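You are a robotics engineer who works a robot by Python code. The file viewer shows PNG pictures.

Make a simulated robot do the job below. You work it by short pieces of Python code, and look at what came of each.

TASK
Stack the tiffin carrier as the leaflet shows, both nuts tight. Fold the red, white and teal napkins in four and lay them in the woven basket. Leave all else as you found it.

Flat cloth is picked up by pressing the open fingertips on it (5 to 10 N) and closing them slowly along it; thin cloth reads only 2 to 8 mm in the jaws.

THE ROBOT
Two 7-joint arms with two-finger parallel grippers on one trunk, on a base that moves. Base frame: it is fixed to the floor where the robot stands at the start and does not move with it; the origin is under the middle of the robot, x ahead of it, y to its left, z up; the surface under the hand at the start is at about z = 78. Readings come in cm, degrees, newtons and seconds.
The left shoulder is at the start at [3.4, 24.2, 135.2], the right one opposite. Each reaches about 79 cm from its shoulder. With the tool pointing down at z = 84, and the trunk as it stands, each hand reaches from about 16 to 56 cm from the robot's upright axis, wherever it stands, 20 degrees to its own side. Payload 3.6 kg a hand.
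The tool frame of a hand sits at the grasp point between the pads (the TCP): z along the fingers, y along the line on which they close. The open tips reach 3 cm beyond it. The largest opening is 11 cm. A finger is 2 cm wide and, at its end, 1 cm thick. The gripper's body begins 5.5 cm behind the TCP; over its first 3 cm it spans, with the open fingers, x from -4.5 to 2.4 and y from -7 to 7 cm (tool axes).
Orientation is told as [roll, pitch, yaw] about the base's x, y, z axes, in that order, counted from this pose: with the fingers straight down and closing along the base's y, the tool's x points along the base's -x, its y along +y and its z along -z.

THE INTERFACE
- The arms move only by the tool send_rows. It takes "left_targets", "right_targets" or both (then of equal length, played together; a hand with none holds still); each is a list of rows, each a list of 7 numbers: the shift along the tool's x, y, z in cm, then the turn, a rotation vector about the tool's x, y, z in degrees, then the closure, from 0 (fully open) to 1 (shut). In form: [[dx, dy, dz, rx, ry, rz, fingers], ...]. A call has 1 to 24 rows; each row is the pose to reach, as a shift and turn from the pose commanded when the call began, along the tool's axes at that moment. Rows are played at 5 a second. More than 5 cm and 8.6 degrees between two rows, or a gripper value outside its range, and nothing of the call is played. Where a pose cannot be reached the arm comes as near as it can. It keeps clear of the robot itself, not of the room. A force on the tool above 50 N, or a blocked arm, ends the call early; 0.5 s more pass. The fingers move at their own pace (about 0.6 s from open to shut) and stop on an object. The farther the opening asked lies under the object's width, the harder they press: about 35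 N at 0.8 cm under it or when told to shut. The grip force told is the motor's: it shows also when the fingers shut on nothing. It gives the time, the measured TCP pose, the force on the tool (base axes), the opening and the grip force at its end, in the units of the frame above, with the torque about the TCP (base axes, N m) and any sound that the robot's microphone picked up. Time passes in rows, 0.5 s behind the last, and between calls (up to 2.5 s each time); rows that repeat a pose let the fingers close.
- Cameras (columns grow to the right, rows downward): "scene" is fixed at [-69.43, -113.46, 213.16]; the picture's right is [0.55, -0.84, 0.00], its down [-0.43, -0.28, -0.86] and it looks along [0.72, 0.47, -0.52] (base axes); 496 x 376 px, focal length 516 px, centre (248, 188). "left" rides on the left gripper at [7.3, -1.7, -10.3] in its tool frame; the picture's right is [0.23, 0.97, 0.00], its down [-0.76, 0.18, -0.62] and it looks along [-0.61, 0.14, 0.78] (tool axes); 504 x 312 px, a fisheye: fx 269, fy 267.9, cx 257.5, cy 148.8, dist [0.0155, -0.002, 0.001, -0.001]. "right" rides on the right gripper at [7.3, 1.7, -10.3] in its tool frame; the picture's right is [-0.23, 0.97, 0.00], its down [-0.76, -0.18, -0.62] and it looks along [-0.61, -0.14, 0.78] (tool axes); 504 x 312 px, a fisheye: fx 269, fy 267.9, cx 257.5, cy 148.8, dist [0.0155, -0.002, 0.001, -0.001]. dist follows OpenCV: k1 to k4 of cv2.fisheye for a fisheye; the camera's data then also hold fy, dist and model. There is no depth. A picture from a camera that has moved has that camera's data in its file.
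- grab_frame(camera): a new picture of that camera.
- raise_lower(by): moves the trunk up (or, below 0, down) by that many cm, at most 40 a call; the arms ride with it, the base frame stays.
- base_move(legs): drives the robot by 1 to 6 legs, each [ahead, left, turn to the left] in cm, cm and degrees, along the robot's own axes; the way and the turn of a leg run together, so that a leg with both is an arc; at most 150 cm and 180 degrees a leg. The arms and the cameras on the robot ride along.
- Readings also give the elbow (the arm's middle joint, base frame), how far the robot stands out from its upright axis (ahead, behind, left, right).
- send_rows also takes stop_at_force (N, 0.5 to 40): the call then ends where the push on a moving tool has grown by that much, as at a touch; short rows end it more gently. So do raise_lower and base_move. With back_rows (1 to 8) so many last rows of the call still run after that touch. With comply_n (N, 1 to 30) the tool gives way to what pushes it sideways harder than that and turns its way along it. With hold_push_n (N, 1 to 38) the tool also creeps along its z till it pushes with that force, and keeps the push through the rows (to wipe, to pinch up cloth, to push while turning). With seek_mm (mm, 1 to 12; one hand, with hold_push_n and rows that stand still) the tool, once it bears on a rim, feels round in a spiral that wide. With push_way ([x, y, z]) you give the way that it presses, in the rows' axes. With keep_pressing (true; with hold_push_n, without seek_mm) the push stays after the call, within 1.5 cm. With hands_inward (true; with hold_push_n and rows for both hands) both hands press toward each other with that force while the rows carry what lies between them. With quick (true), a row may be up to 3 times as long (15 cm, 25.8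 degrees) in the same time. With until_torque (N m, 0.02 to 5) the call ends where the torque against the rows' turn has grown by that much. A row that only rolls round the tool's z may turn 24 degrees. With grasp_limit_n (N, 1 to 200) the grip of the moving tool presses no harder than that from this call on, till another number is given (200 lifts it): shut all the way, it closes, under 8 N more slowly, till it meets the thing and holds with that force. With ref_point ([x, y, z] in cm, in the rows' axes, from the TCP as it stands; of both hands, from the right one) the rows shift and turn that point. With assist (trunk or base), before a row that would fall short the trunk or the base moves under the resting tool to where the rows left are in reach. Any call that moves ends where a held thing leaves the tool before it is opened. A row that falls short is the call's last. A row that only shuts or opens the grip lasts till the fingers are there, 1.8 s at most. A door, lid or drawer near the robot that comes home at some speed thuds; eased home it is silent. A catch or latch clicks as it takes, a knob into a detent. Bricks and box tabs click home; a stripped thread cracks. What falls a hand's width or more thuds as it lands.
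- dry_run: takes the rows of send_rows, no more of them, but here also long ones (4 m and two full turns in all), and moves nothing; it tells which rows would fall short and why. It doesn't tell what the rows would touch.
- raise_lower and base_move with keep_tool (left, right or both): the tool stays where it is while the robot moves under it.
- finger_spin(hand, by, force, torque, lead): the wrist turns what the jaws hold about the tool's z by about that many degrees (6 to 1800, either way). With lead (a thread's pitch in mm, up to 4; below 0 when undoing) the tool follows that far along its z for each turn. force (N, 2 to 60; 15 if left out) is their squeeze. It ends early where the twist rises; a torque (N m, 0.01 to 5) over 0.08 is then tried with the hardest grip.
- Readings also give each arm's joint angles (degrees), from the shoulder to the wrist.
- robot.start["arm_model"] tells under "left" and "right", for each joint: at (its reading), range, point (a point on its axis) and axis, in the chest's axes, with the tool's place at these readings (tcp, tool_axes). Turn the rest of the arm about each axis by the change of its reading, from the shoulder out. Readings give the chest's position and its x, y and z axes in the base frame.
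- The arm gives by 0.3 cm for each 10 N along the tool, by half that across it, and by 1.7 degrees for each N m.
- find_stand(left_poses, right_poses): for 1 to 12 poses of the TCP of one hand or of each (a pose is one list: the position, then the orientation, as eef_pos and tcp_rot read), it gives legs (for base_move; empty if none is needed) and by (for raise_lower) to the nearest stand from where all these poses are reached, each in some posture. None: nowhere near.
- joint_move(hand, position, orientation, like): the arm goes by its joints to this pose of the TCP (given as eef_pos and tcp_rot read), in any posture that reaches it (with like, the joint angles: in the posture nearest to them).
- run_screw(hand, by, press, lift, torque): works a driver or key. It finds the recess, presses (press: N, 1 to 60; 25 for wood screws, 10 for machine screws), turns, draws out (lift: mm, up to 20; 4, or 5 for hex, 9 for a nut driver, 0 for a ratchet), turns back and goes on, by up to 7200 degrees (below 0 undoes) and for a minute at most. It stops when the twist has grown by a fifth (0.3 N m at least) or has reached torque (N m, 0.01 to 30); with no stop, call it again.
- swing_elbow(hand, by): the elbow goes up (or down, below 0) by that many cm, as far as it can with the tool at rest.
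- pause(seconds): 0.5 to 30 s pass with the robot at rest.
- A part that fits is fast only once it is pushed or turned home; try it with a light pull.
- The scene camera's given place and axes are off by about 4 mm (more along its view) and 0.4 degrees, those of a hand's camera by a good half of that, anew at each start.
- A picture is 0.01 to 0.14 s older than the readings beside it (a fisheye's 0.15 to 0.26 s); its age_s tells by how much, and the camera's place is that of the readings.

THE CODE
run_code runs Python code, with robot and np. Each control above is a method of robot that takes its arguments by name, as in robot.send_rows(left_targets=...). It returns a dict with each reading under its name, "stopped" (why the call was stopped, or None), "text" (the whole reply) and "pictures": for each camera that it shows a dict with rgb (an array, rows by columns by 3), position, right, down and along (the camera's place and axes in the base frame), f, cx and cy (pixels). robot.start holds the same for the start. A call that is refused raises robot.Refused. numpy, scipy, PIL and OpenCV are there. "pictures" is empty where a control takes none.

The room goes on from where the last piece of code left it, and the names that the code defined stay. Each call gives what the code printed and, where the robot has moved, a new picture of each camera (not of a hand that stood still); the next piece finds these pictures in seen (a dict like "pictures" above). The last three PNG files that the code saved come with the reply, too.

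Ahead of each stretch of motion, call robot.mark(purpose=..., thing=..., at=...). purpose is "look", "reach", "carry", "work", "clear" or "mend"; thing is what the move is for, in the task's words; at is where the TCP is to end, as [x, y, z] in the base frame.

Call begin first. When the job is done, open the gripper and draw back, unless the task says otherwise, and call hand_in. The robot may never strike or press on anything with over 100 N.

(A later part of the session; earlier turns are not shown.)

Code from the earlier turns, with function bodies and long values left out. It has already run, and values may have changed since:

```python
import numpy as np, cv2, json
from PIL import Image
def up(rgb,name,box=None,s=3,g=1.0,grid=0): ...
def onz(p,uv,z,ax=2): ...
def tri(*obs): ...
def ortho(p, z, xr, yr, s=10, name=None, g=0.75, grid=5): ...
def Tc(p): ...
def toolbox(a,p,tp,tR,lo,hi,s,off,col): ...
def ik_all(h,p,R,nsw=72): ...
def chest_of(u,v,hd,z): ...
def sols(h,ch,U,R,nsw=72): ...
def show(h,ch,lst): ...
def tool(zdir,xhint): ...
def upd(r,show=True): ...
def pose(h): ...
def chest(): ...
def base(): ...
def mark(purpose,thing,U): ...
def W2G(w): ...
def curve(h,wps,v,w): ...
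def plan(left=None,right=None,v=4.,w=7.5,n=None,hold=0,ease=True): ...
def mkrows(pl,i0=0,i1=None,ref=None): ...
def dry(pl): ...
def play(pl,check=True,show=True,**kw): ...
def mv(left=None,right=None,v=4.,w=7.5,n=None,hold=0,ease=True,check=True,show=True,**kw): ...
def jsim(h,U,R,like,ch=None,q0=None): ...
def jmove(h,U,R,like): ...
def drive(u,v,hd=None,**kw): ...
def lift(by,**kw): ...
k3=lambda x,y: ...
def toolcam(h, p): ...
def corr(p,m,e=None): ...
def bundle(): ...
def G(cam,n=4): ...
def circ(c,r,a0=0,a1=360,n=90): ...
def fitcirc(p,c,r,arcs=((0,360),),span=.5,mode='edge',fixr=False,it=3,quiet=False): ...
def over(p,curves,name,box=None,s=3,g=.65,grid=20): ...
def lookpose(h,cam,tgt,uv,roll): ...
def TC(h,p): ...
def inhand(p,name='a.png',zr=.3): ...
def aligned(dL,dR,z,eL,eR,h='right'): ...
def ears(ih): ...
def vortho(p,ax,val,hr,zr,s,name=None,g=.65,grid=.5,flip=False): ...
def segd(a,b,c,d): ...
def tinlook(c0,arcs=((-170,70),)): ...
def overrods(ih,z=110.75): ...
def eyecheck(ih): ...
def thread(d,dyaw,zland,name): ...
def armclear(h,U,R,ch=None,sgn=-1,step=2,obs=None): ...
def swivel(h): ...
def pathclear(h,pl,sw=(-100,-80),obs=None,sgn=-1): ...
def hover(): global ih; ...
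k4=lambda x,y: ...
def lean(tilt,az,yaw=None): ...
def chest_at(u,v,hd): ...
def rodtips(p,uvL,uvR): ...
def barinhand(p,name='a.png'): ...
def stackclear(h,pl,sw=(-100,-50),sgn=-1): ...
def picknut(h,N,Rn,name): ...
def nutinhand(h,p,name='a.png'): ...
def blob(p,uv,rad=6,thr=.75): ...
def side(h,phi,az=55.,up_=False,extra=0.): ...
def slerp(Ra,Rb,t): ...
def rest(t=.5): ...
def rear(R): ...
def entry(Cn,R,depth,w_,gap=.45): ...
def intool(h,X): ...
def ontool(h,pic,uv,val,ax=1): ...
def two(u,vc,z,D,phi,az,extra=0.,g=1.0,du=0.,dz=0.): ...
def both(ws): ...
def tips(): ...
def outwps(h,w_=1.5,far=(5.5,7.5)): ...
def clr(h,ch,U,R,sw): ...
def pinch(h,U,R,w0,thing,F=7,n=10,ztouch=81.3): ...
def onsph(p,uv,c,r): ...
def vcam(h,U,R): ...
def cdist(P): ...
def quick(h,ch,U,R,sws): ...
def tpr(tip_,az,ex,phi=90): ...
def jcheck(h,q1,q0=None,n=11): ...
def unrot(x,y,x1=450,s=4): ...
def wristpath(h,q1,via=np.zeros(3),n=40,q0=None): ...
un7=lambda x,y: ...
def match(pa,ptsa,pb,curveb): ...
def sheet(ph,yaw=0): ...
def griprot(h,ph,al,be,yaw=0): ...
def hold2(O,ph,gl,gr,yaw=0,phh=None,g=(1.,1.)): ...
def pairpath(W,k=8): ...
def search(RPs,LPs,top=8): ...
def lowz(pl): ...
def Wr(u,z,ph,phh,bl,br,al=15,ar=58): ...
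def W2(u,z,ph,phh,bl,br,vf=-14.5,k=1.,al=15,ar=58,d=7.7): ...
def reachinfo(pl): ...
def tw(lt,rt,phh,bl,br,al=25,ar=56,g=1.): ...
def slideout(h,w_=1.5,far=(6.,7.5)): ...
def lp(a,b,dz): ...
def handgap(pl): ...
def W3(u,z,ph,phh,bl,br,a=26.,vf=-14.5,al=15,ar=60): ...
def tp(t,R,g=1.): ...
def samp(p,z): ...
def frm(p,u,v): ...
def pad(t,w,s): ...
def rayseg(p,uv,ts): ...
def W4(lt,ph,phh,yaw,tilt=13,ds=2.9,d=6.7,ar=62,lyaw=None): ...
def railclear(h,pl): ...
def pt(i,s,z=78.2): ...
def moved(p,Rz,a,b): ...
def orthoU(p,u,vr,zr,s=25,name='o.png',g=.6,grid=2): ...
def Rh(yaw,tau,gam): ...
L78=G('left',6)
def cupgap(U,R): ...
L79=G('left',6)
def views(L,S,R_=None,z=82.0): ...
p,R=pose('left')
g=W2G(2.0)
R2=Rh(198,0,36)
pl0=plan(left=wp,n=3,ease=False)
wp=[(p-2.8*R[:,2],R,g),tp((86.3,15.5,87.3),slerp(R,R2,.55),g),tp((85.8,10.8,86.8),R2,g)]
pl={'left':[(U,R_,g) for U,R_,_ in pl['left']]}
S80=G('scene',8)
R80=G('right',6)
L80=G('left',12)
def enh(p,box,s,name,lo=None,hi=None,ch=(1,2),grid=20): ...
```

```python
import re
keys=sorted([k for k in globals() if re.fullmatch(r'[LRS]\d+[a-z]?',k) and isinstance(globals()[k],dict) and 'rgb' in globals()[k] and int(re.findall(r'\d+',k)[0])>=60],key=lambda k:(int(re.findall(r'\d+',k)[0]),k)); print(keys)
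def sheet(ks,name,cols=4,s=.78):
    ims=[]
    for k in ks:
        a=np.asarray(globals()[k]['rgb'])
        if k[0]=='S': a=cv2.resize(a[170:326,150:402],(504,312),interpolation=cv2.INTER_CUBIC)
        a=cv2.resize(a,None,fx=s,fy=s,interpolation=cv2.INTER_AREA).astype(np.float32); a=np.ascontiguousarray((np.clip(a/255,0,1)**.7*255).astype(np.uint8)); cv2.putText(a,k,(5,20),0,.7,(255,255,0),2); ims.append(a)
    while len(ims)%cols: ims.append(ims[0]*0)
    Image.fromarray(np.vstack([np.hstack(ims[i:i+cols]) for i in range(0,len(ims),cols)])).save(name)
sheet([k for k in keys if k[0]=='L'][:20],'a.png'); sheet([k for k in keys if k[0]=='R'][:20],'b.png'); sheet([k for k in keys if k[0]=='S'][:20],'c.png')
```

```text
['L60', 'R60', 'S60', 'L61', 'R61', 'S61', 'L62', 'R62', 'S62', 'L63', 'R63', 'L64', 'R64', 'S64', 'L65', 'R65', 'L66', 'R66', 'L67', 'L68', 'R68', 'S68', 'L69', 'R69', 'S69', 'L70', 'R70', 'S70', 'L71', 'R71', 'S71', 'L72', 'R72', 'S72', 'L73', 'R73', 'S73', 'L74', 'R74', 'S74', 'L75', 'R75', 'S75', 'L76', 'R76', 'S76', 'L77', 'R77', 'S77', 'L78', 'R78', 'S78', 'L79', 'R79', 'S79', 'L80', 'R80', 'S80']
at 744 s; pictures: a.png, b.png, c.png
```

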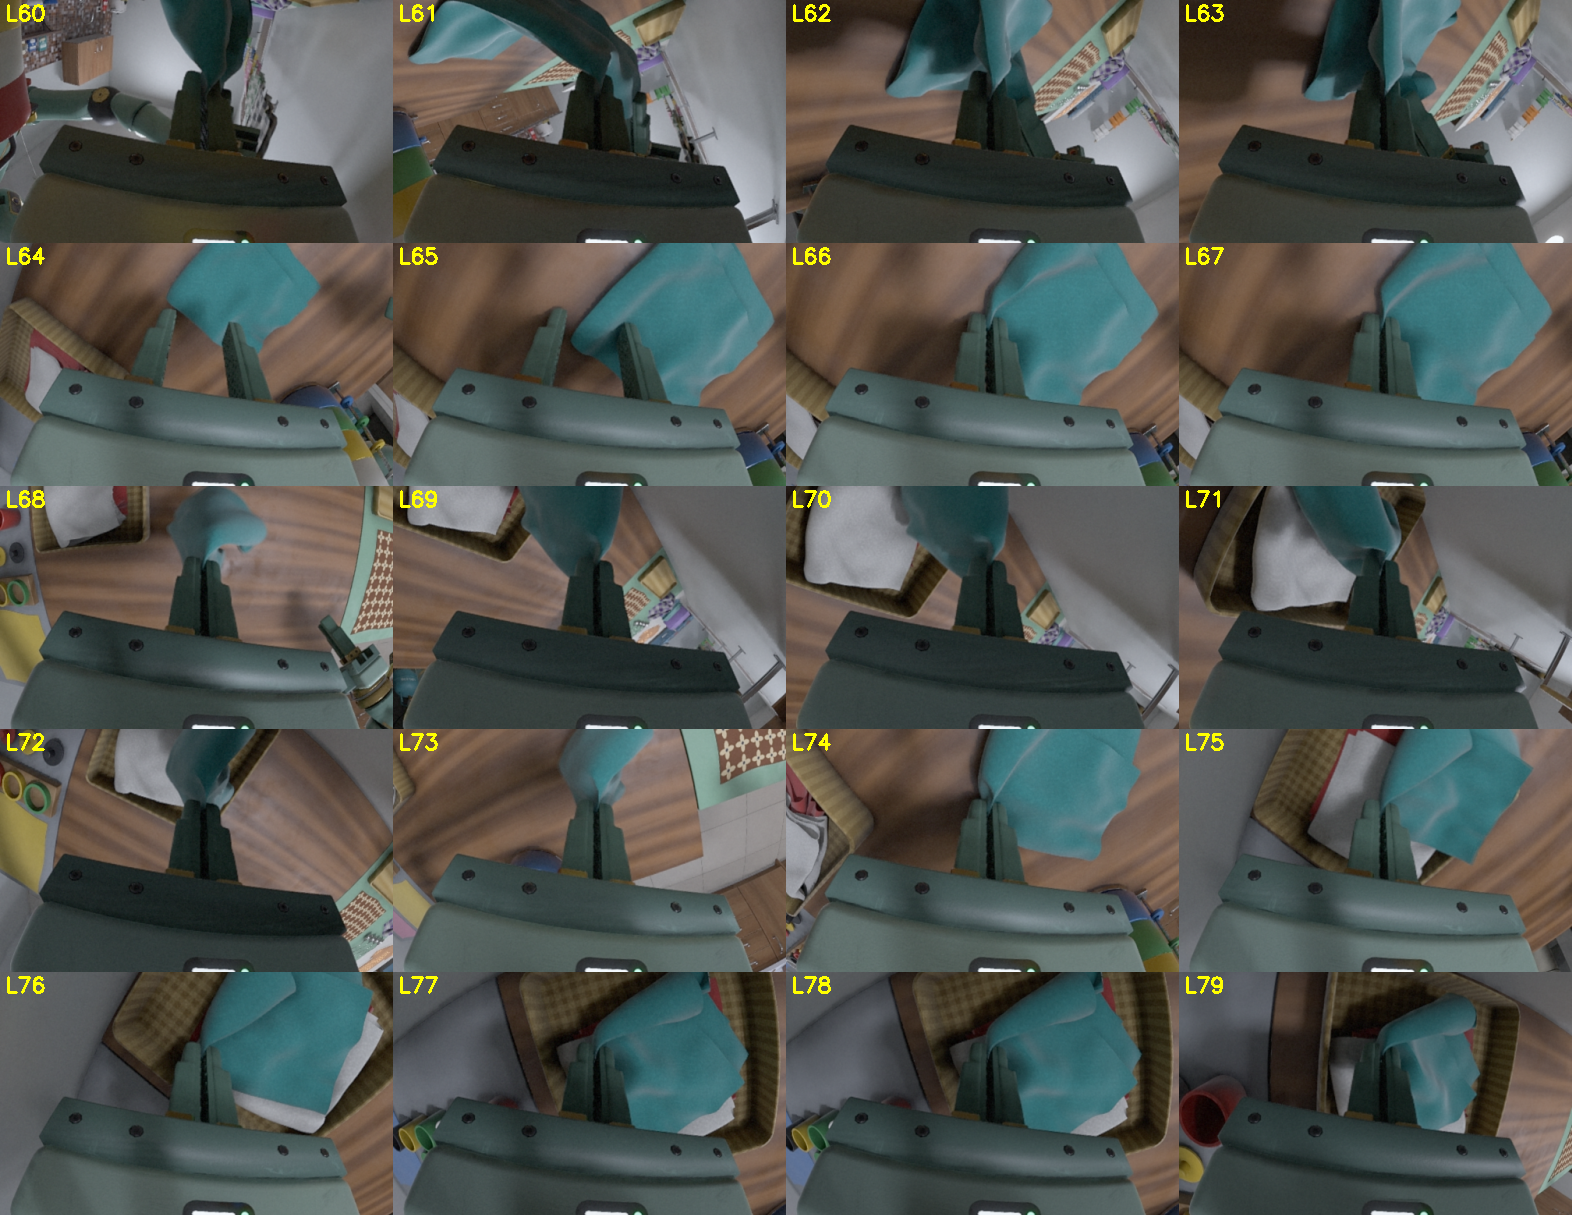

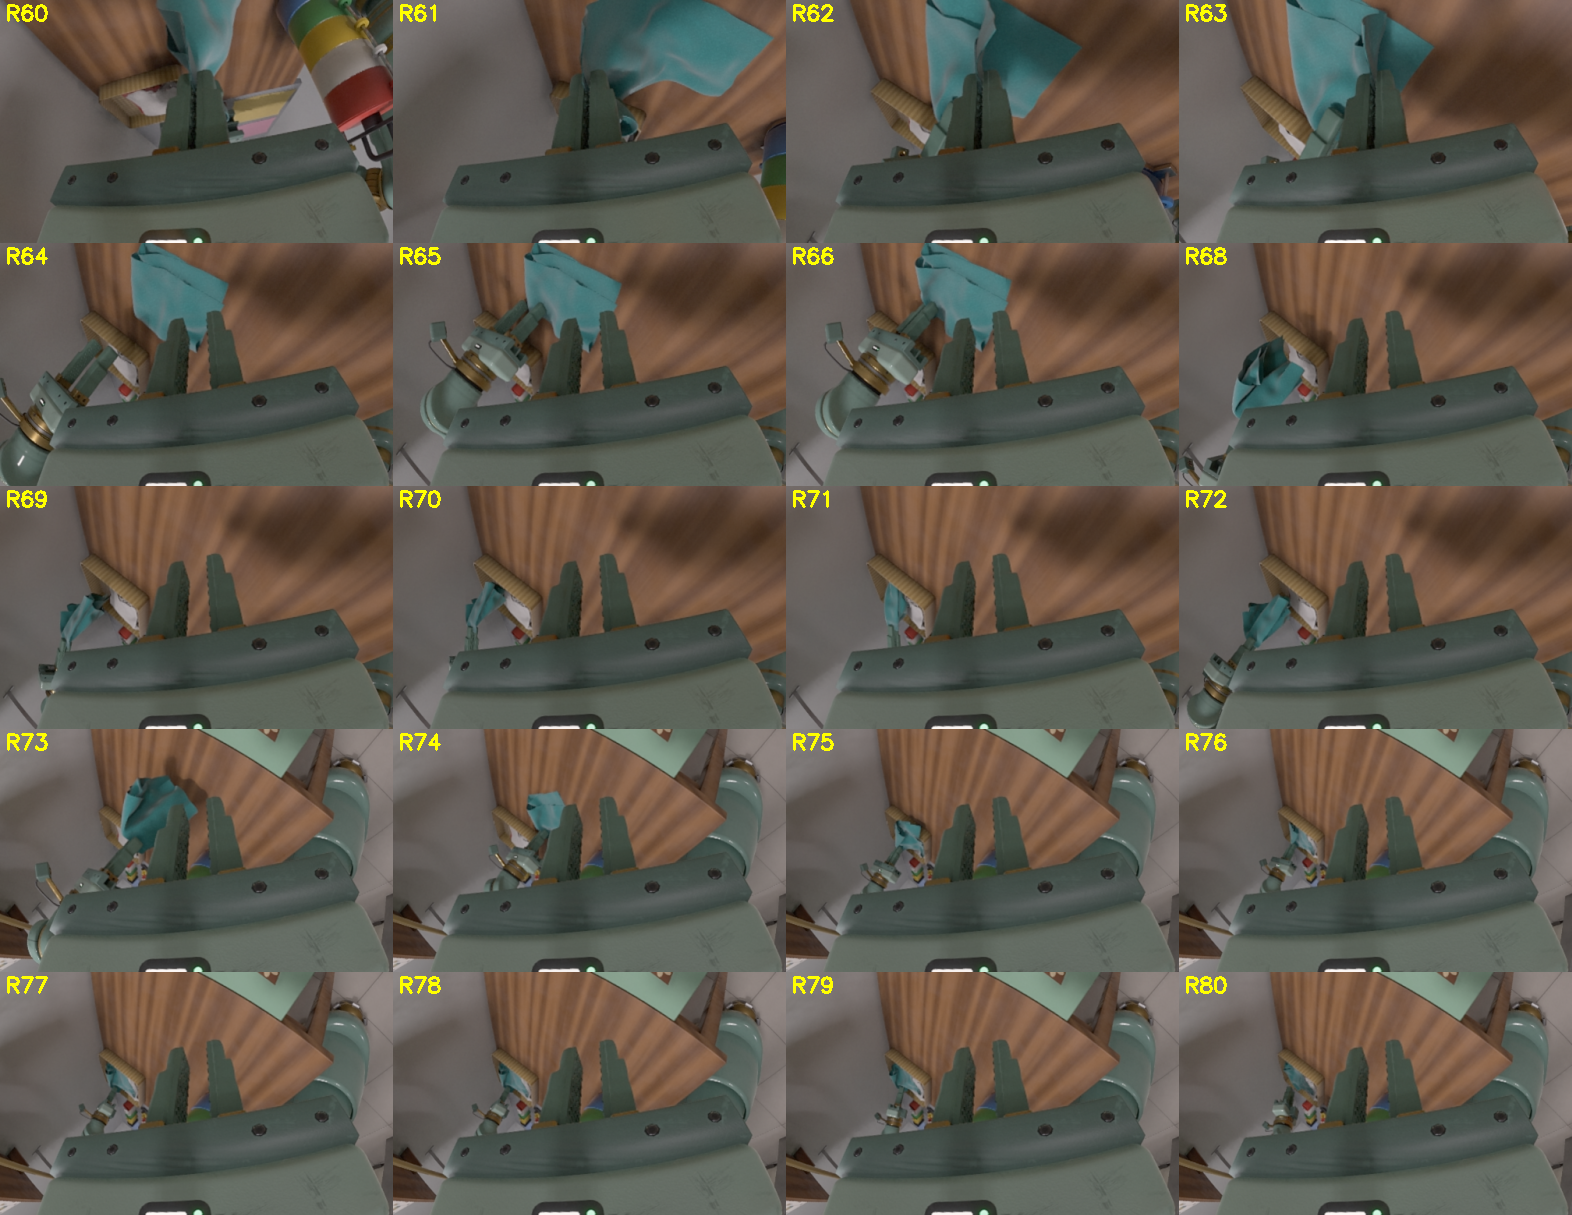

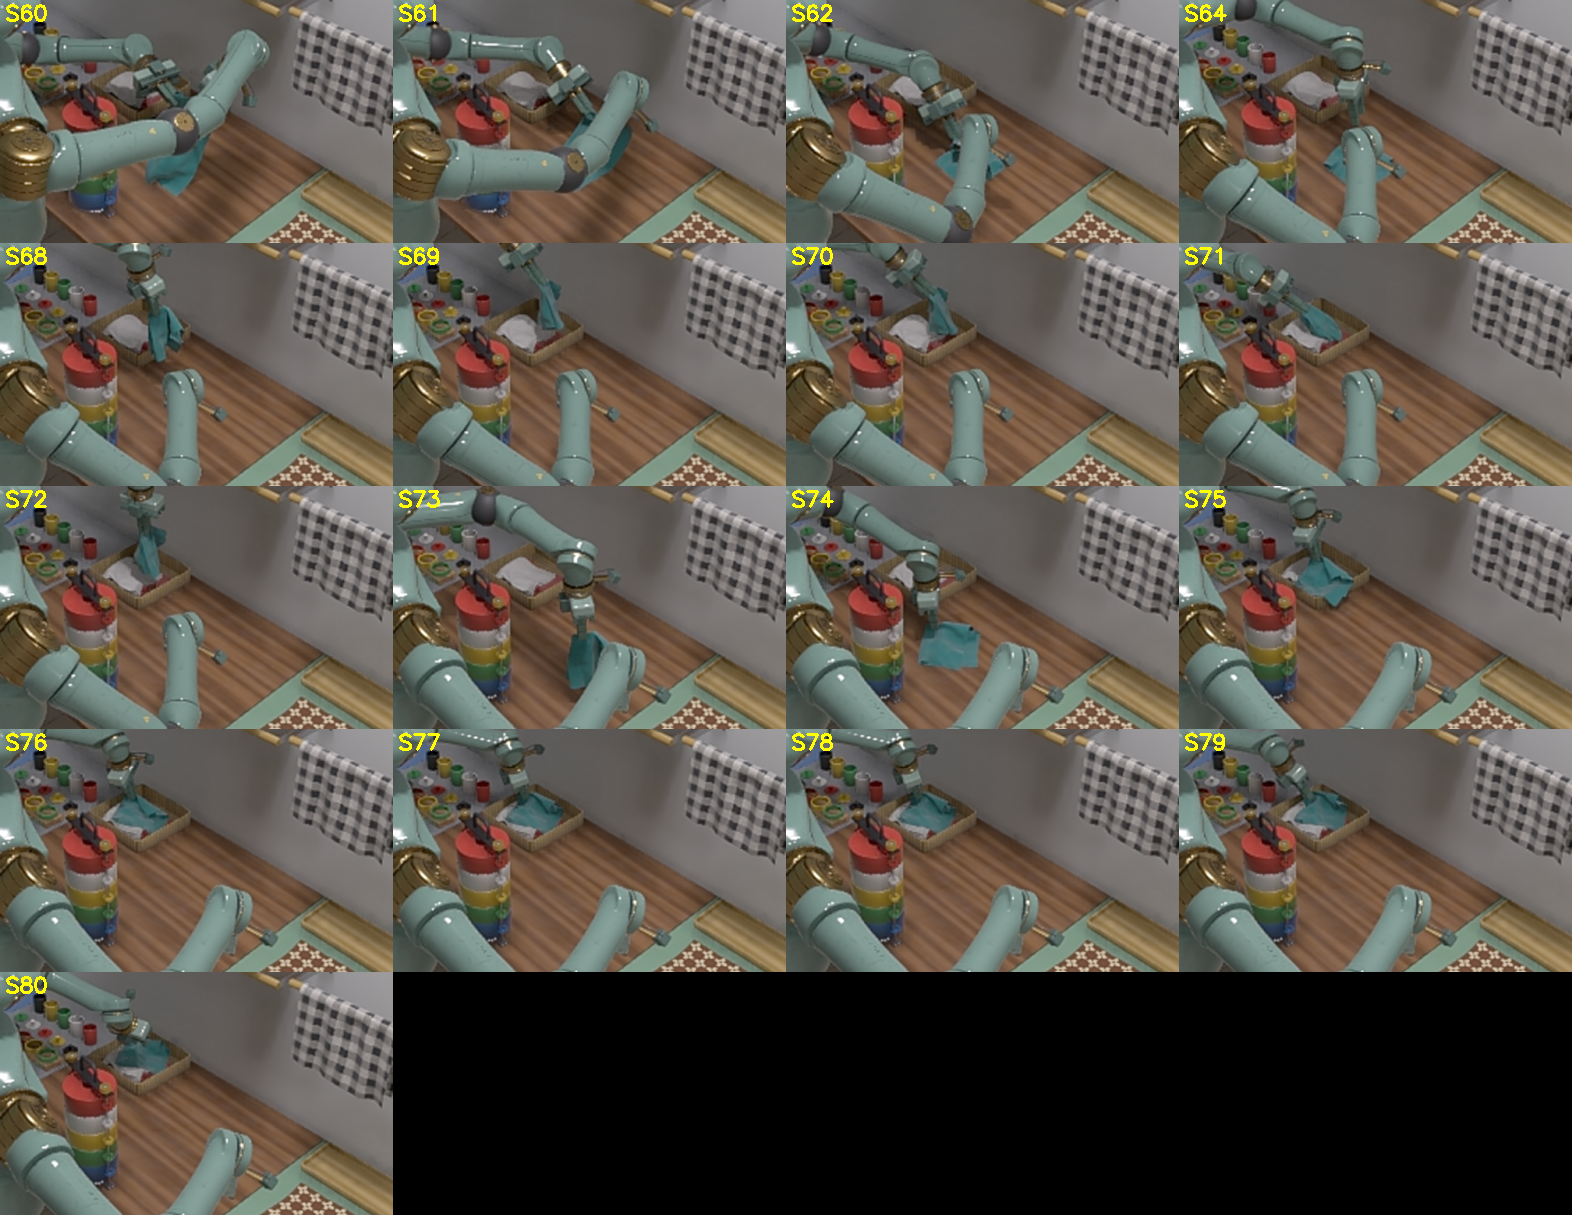

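```python
def crop(k,box,s): 
    a=up(globals()[k]['rgb'],'tmp.png',box,s,.7,20); cv2.putText(a,k,(30,60),0,.9,(255,255,0),2); return a
Image.fromarray(np.vstack([np.hstack([crop('R64',(160,0,310,130),5),crop('R62',(170,0,320,130),5)]),np.hstack([crop('R68',(40,105,190,235),5),crop('R73',(140,45,290,175),5)])])).save('a.png')
Image.fromarray(np.vstack([np.hstack([crop('L66',(330,0,490,170),4.4),crop('L74',(330,0,490,170),4.4)]),np.hstack([crop('L75',(330,0,490,170),4.4),crop('L76',(330,0,490,170),4.4)])])).save('b.png')
Image.fromarray(np.vstack([np.hstack([crop('R74',(160,70,230,140),10),crop('R75',(125,100,195,170),10)]),np.hstack([crop('R76',(115,100,185,170),10),crop('R80',(115,100,185,170),10)])])).save('c.png')
import os; os.remove('tmp.png')
```

```text
at 744 s; pictures: a.png, b.png, c.png
```

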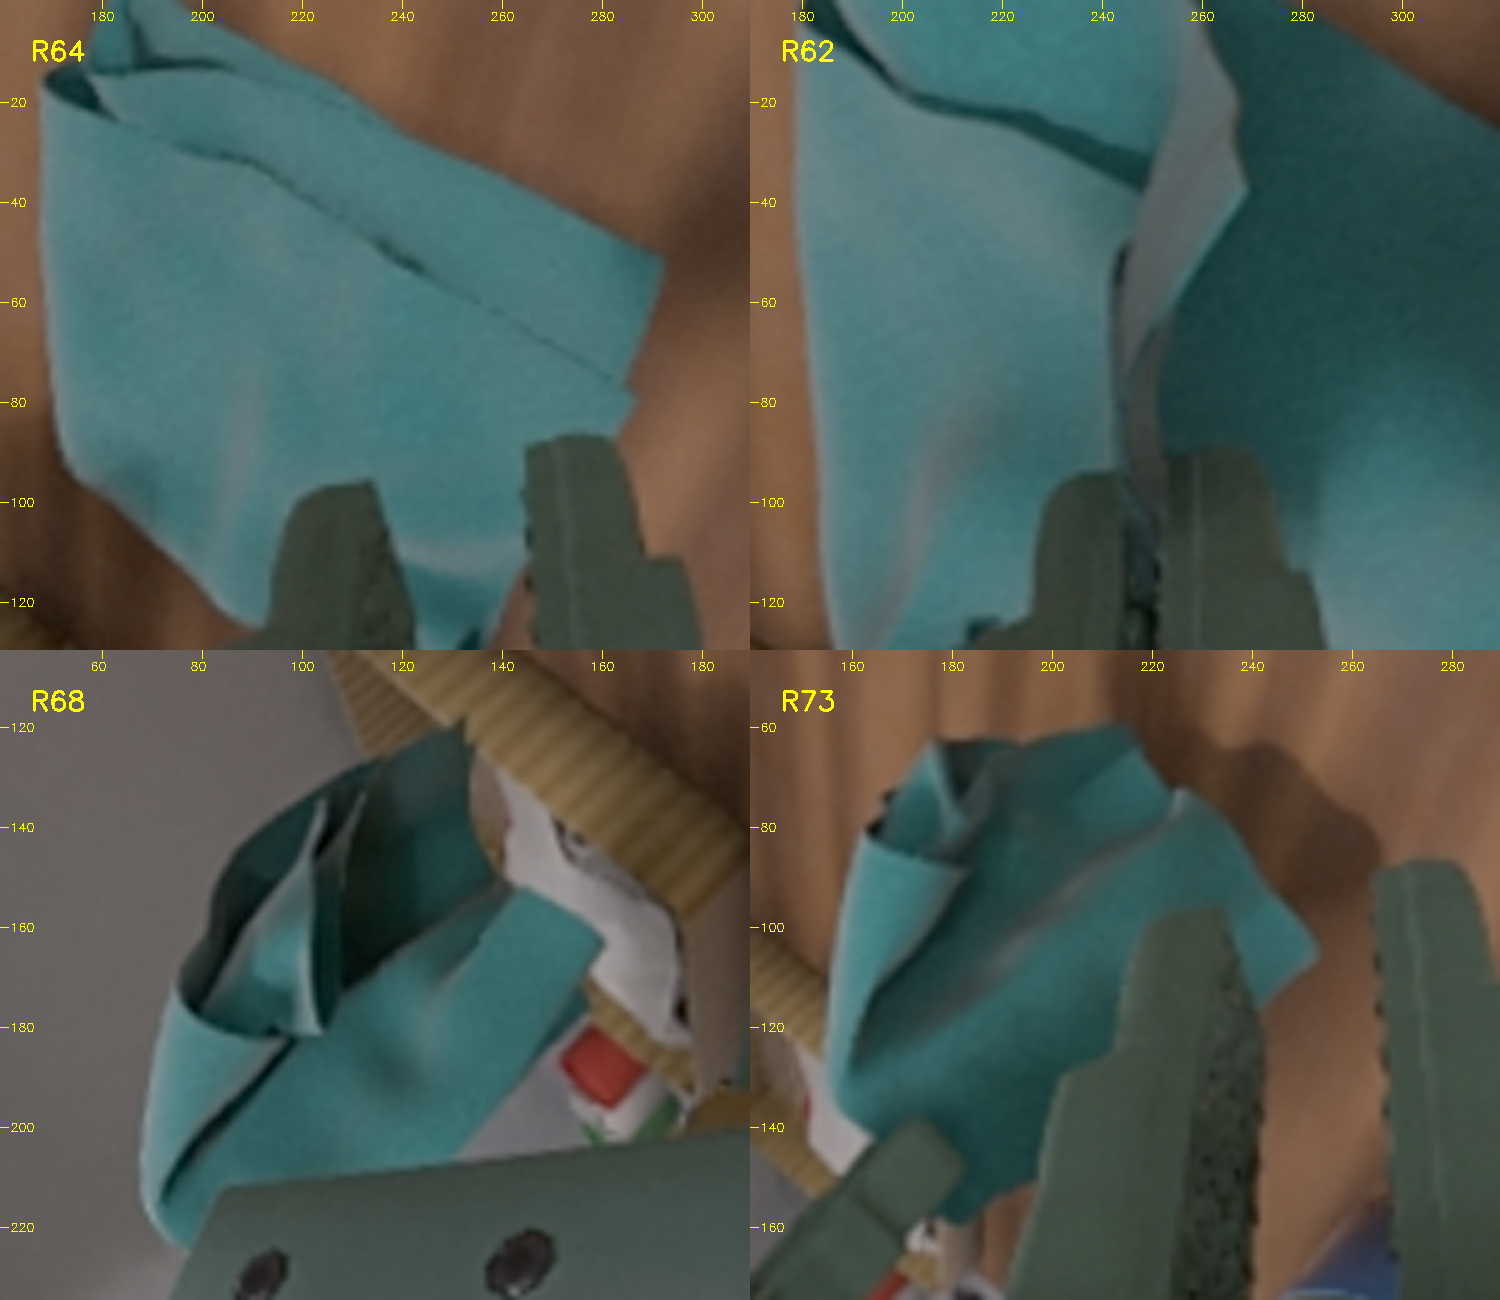

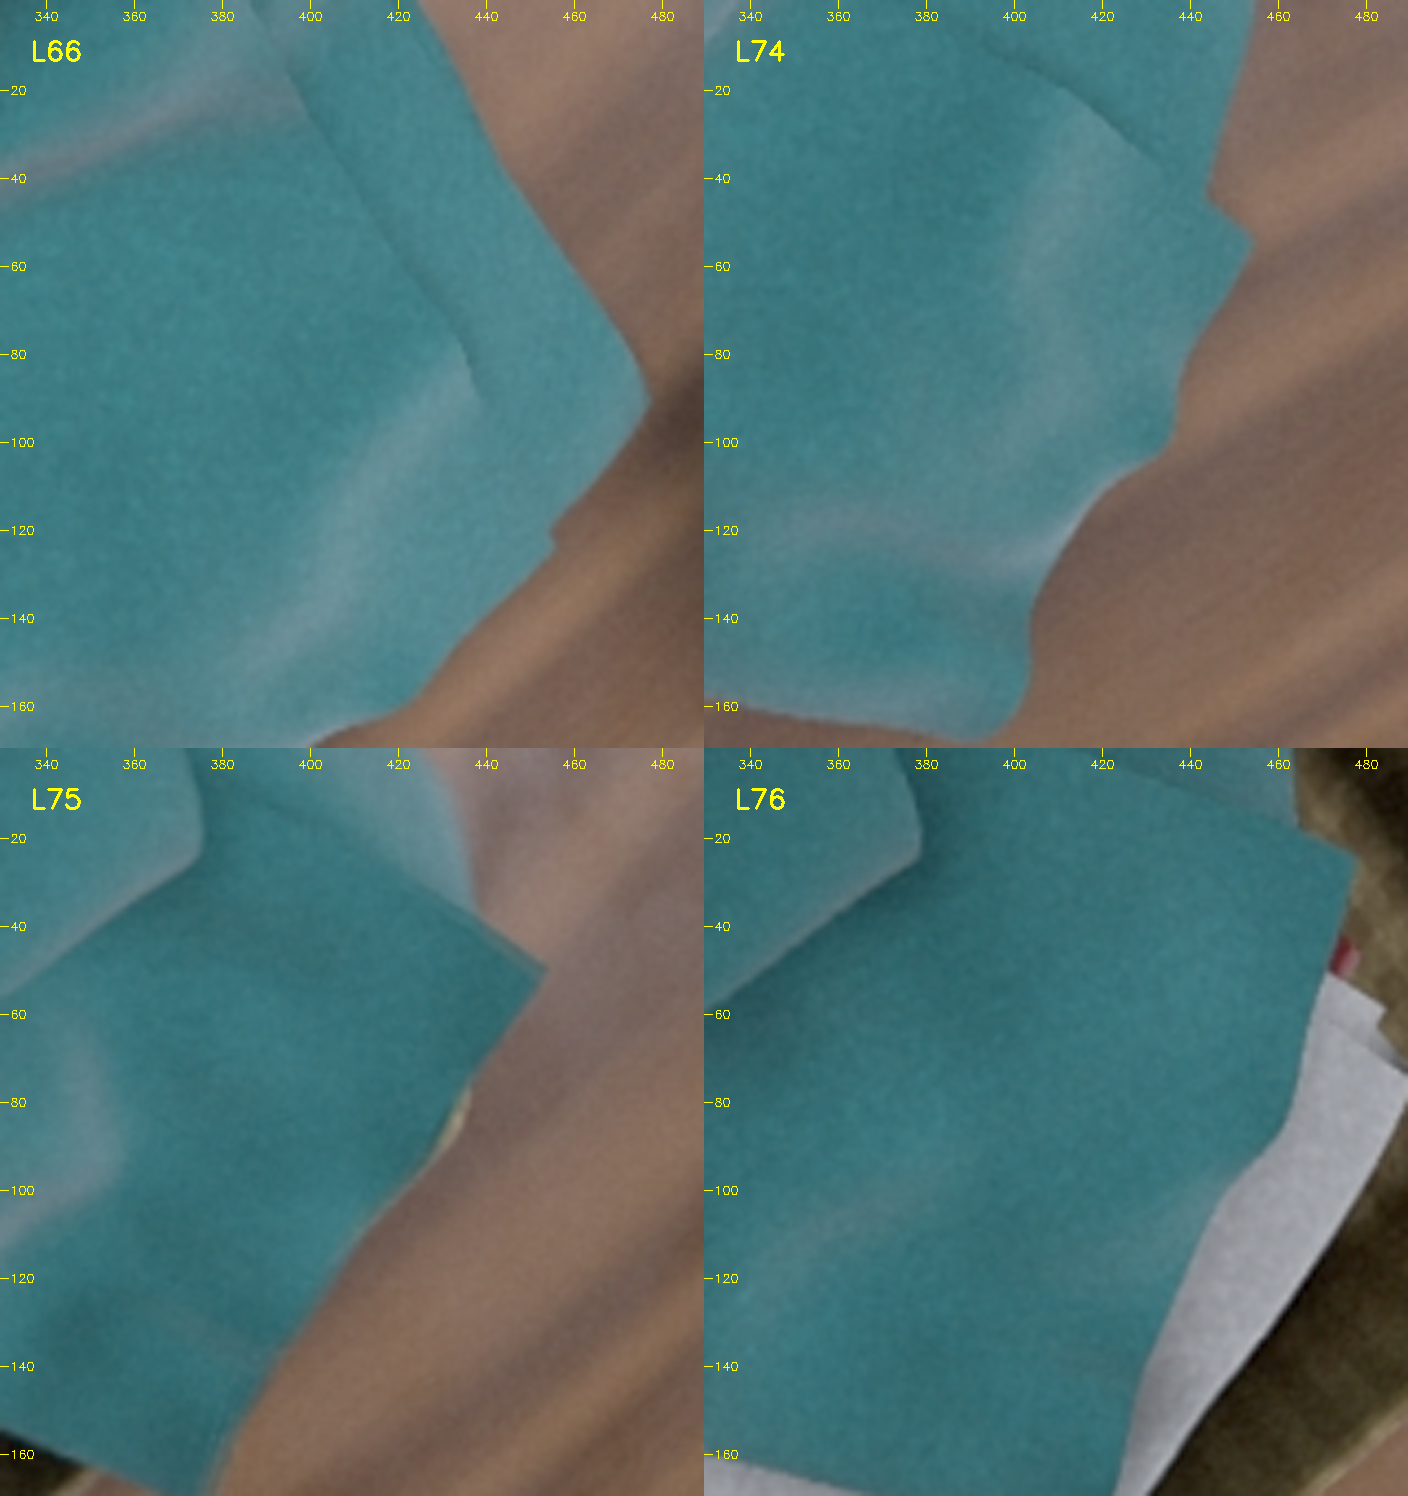

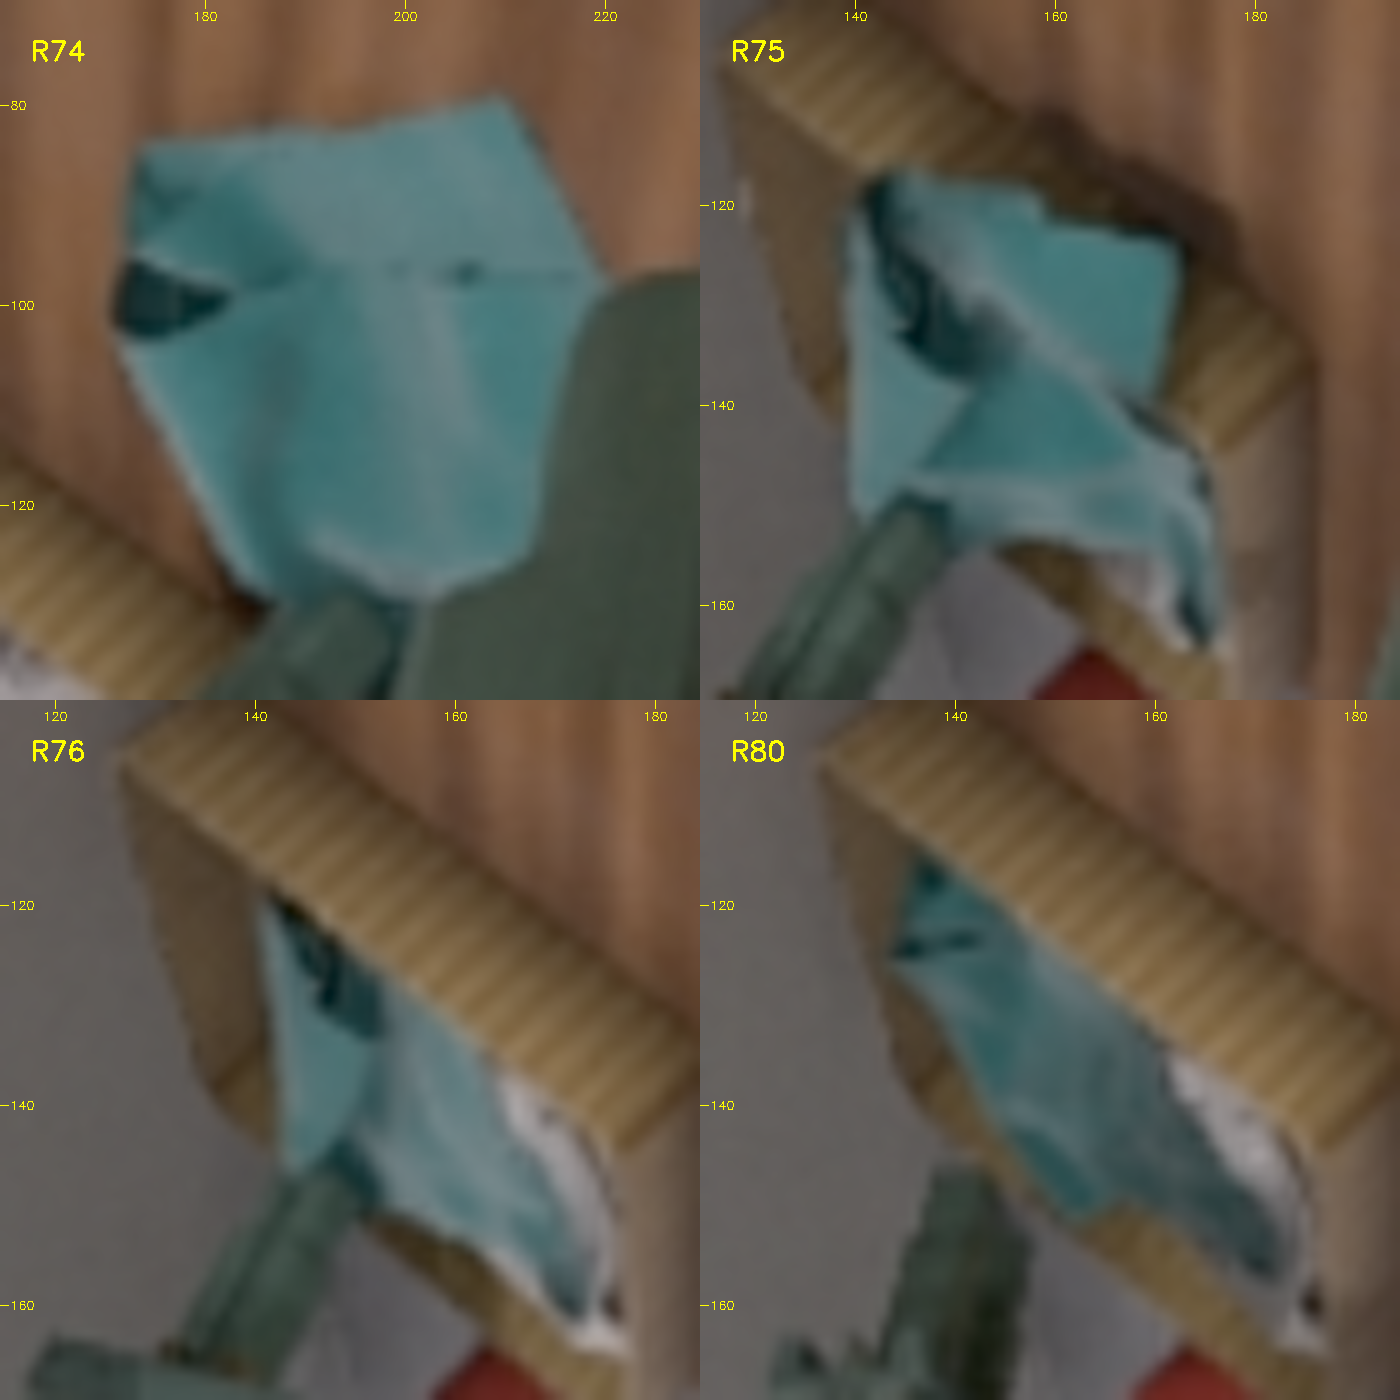

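```python
print('top corner',tri((L78,np.array([449,142.])),(L79,np.array([381,157.]))),[onz(L79,np.array([381,157.]),z).round(1).tolist() for z in(79.5,80.2,81)])
for yaw,tau,gam in [(218,-14,12),(218,-14,20),(212,-14,15),(218,-10,5),(210,-14,25)]:
    R=Rh(yaw,tau,gam)
    pl=plan(left=[tp((87.4,6.9,84.2),R,W2G(3.2)),tp((87.7,6.6,79.8),R,W2G(3.2))],v=2.5,w=6)
    print(yaw,tau,gam,len(pl['left']),dry(pl)[:400]); railclear('left',pl); reachinfo(pl)
stackclear('left',pl,(70,100),0); lowz(pl)
```

```text
top corner (array([84.75,  6.39, 82.84]), [[-7.9, -13.3], [4.9, 11.2]]) [[84.8, 3.6, 79.5], [85.0, 4.3, 80.2], [85.2, 5.2, 81.0]]
218 -14 12 9 every row is in reach
  left rail [7.3, 5.6, 3.9, 2.4, 1.1, -0.0, -0.7, -0.9, -0.9]
  left reach [45.0, 47.2, 49.4, 51.8, 54.0, 56.3, 57.8, 58.8, 59.2]
218 -14 20 8 every row is in reach
  left rail [7.4, 5.6, 4.1, 2.6, 1.4, 0.7, 0.5, 0.5]
  left reach [45.0, 47.4, 49.8, 52.2, 54.5, 56.2, 57.2, 57.6]
212 -14 15 8 every row is in reach
  left rail [7.3, 5.4, 3.6, 2.1, 0.7, -0.0, -0.2, -0.2]
  left reach [45.1, 47.5, 49.9, 52.4, 54.8, 56.4, 57.4, 57.8]
218 -10 5 10 every row is in reach
  left rail [7.4, 5.7, 4.1, 2.6, 1.3, 0.2, -0.8, -1.5, -1.6, -1.7]
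  left reach [44.9, 46.8, 48.8, 50.9, 53.0, 55.0, 57.0, 58.3, 59.2, 59.6]
210 -14 25 7 every row is in reach
  left rail [7.3, 5.6, 4.0, 2.7, 2.0, 1.9, 1.9]
  left reach [45.1, 47.6, 50.1, 52.5, 54.0, 55.0, 55.5]
  arm/wrist/body: 18.8/19.1/25.1 17.7/19.7/25.4 16.5/20.6/25.9 15.2/21.9/26.4 14.3/22.6/26.7 13.6/22.7/26.8 13.3/22.7/26.8
  left lowest body z [91.6, 91.4, 90.7, 89.6, 88.2, 85.7, 84.6]
at 744 s; pictures: scene
```

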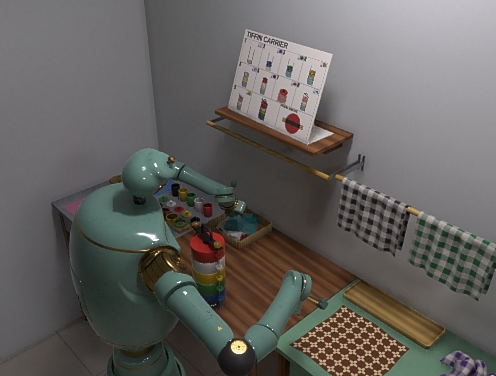

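```python
Rd=Rh(213,-12,31)
U,R,g=tp((87.0,6.9,83.8),Rd,W2G(3.2))
pl=plan(left=[(U,R,g)],v=2.5,w=5); print(dry(pl)); railclear('left',pl); lowz(pl)
pl2=plan(left=[(U,R,g),tp((87.8,6.7,79.6),Rd,g)],v=2.5,w=5); print(dry(pl2)); railclear('left',pl2); lowz(pl2)
mark('reach','teal napkin',U)
r=play(pl)
L81=G('left',10); S81=G('scene',8)
views(L81,S81,None,z=80.5)
```

```text
every row is in reach
  left rail [7.9, 7.0, 6.1, 5.1, 4.2, 3.9]
  left lowest body z [91.2, 90.7, 90.1, 89.5, 88.6, 88.3]
every row is in reach
  left rail [7.8, 6.7, 5.6, 4.5, 3.7, 3.3, 3.1]
  left lowest body z [91.4, 91.1, 90.4, 89.2, 87.7, 85.2, 84.1]
t=745.9 stopped=None
 l p[85.95  5.57 86.3 ] rpy[ -14.    30.1 -154.1] F[-0.1 -0.5 -0.4] M[ 0.05 -0.01  0.02] w3.05 g0 q[  90   32 -112   71 -147   93   71] e[ 64  18 115]
 r p[ 52.4  -49.9  100.17] rpy[-35.3  -4.1 124.2] F[ 0.2 -0.3  0.1] M[0.03 0.03 0.04] w1.55 g0 q[ 50  76 -45 118 114 -71 -88] e[ 16 -64 115]
 {"left joints allow a turn about the tool's z of": [250.0, -110.0]}
at 746 s; pictures: scene, left, a.png, b.png, c.png
```

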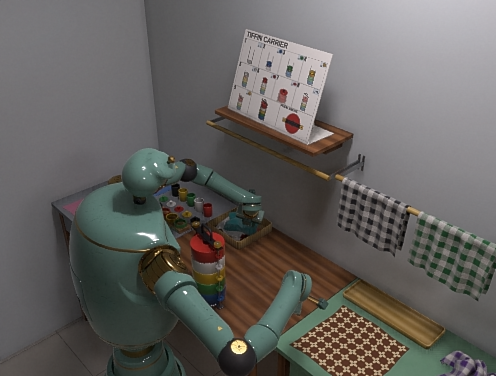

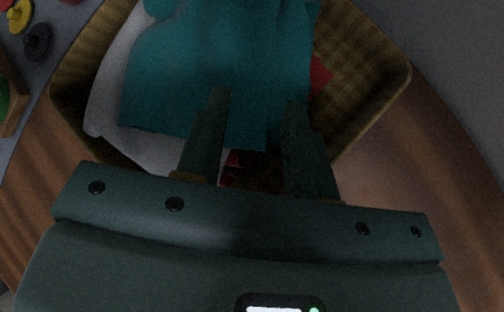

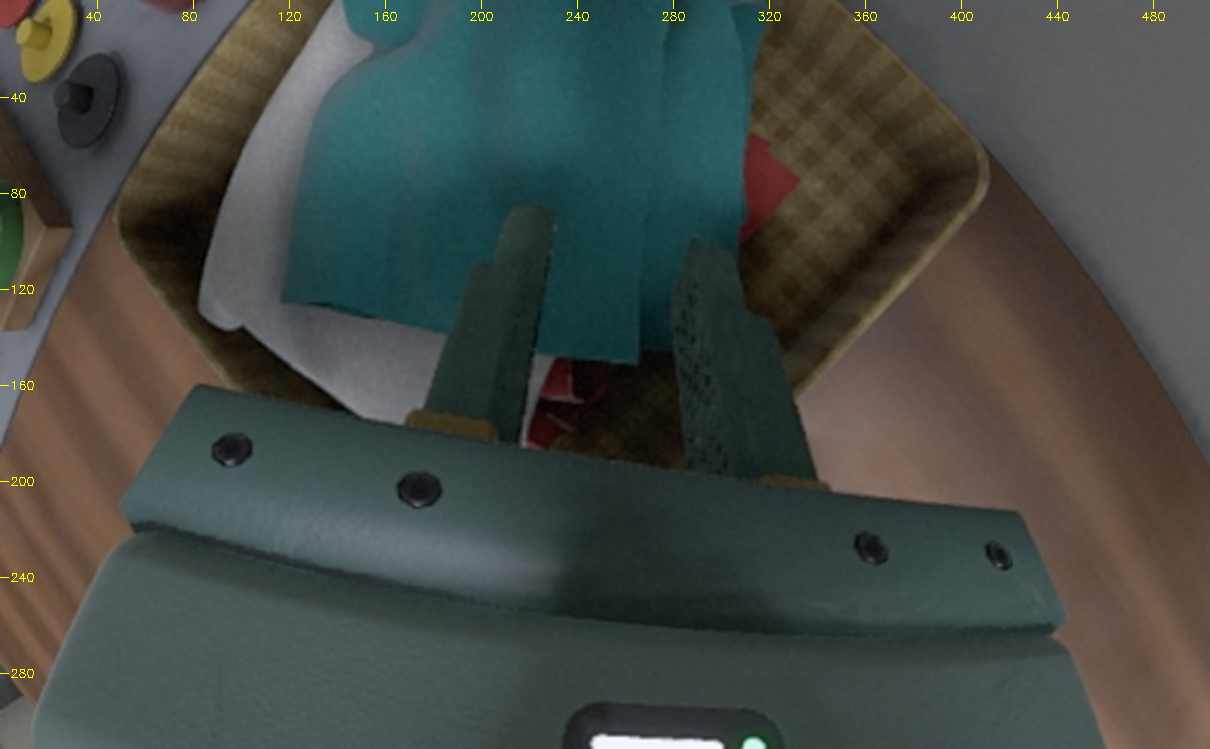

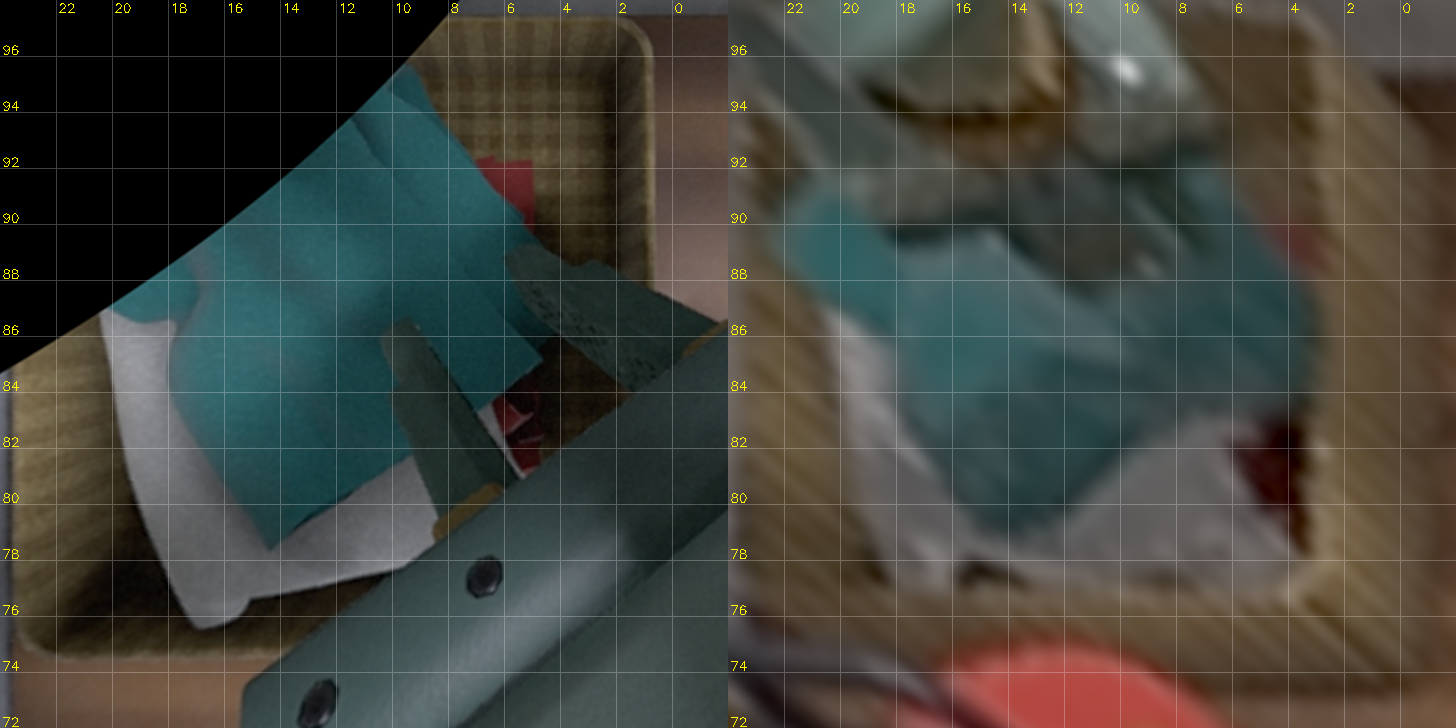

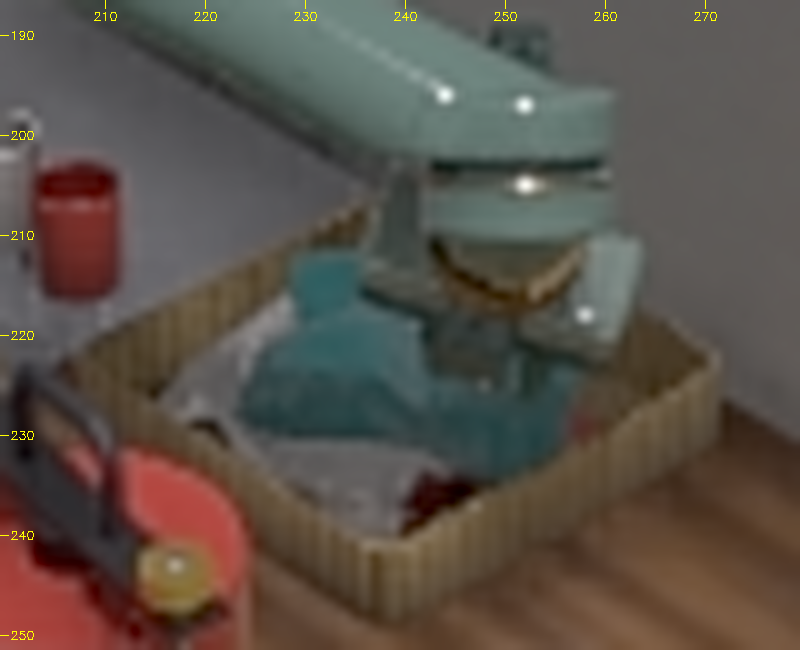

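```python
up(L81['rgb'],'a.png',(200,0,350,180),6.5,.5,20)
print('top corner',tri((L81,np.array([265.3,151.])),(L79,np.array([381,157.]))))
print('A',tri((L81,np.array([117,125.])),(L80,np.array([164,173.]))))
print('red corner',tri((L81,np.array([332,75.5])),(L80,np.array([331,82.]))))
for uv in[(265.3,151),(266,110),(269,80),(275,40),(308,100),(310,60)]:
    print(uv,[onz(L81,np.array(uv,float),z).round(1).tolist() for z in(79,80,81)])
a=ortho(L81,80,(80,94),(0,14),s=55,g=.55,grid=1); b=ortho(L80,80,(80,94),(0,14),s=55,g=.55,grid=1); Image.fromarray(np.hstack([a,b])).save('b.png')
```

```text
top corner (array([85.11,  4.66, 80.49]), [[-0.9, 0.7], [0.2, -0.8]])
A (array([78.7 , 14.26, 80.87]), [[0.3, -1.5], [0.2, 1.5]])
red corner (array([92.86,  5.05, 78.25]), [[0.4, -1.4], [-0.1, 1.2]])
(265.3, 151) [[85.0, 4.6, 79.0], [85.1, 4.6, 80.0], [85.2, 4.7, 81.0]]
(266, 110) [[87.2, 6.7, 79.0], [87.2, 6.6, 80.0], [87.2, 6.6, 81.0]]
(269, 80) [[89.0, 8.1, 79.0], [88.9, 8.0, 80.0], [88.8, 7.8, 81.0]]
(275, 40) [[91.5, 9.9, 79.0], [91.3, 9.7, 80.0], [91.1, 9.5, 81.0]]
(308, 100) [[89.9, 5.0, 79.0], [89.8, 5.0, 80.0], [89.7, 5.0, 81.0]]
(310, 60) [[92.2, 7.0, 79.0], [92.0, 6.9, 80.0], [91.8, 6.8, 81.0]]
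at 746 s; pictures: a.png, b.png
```

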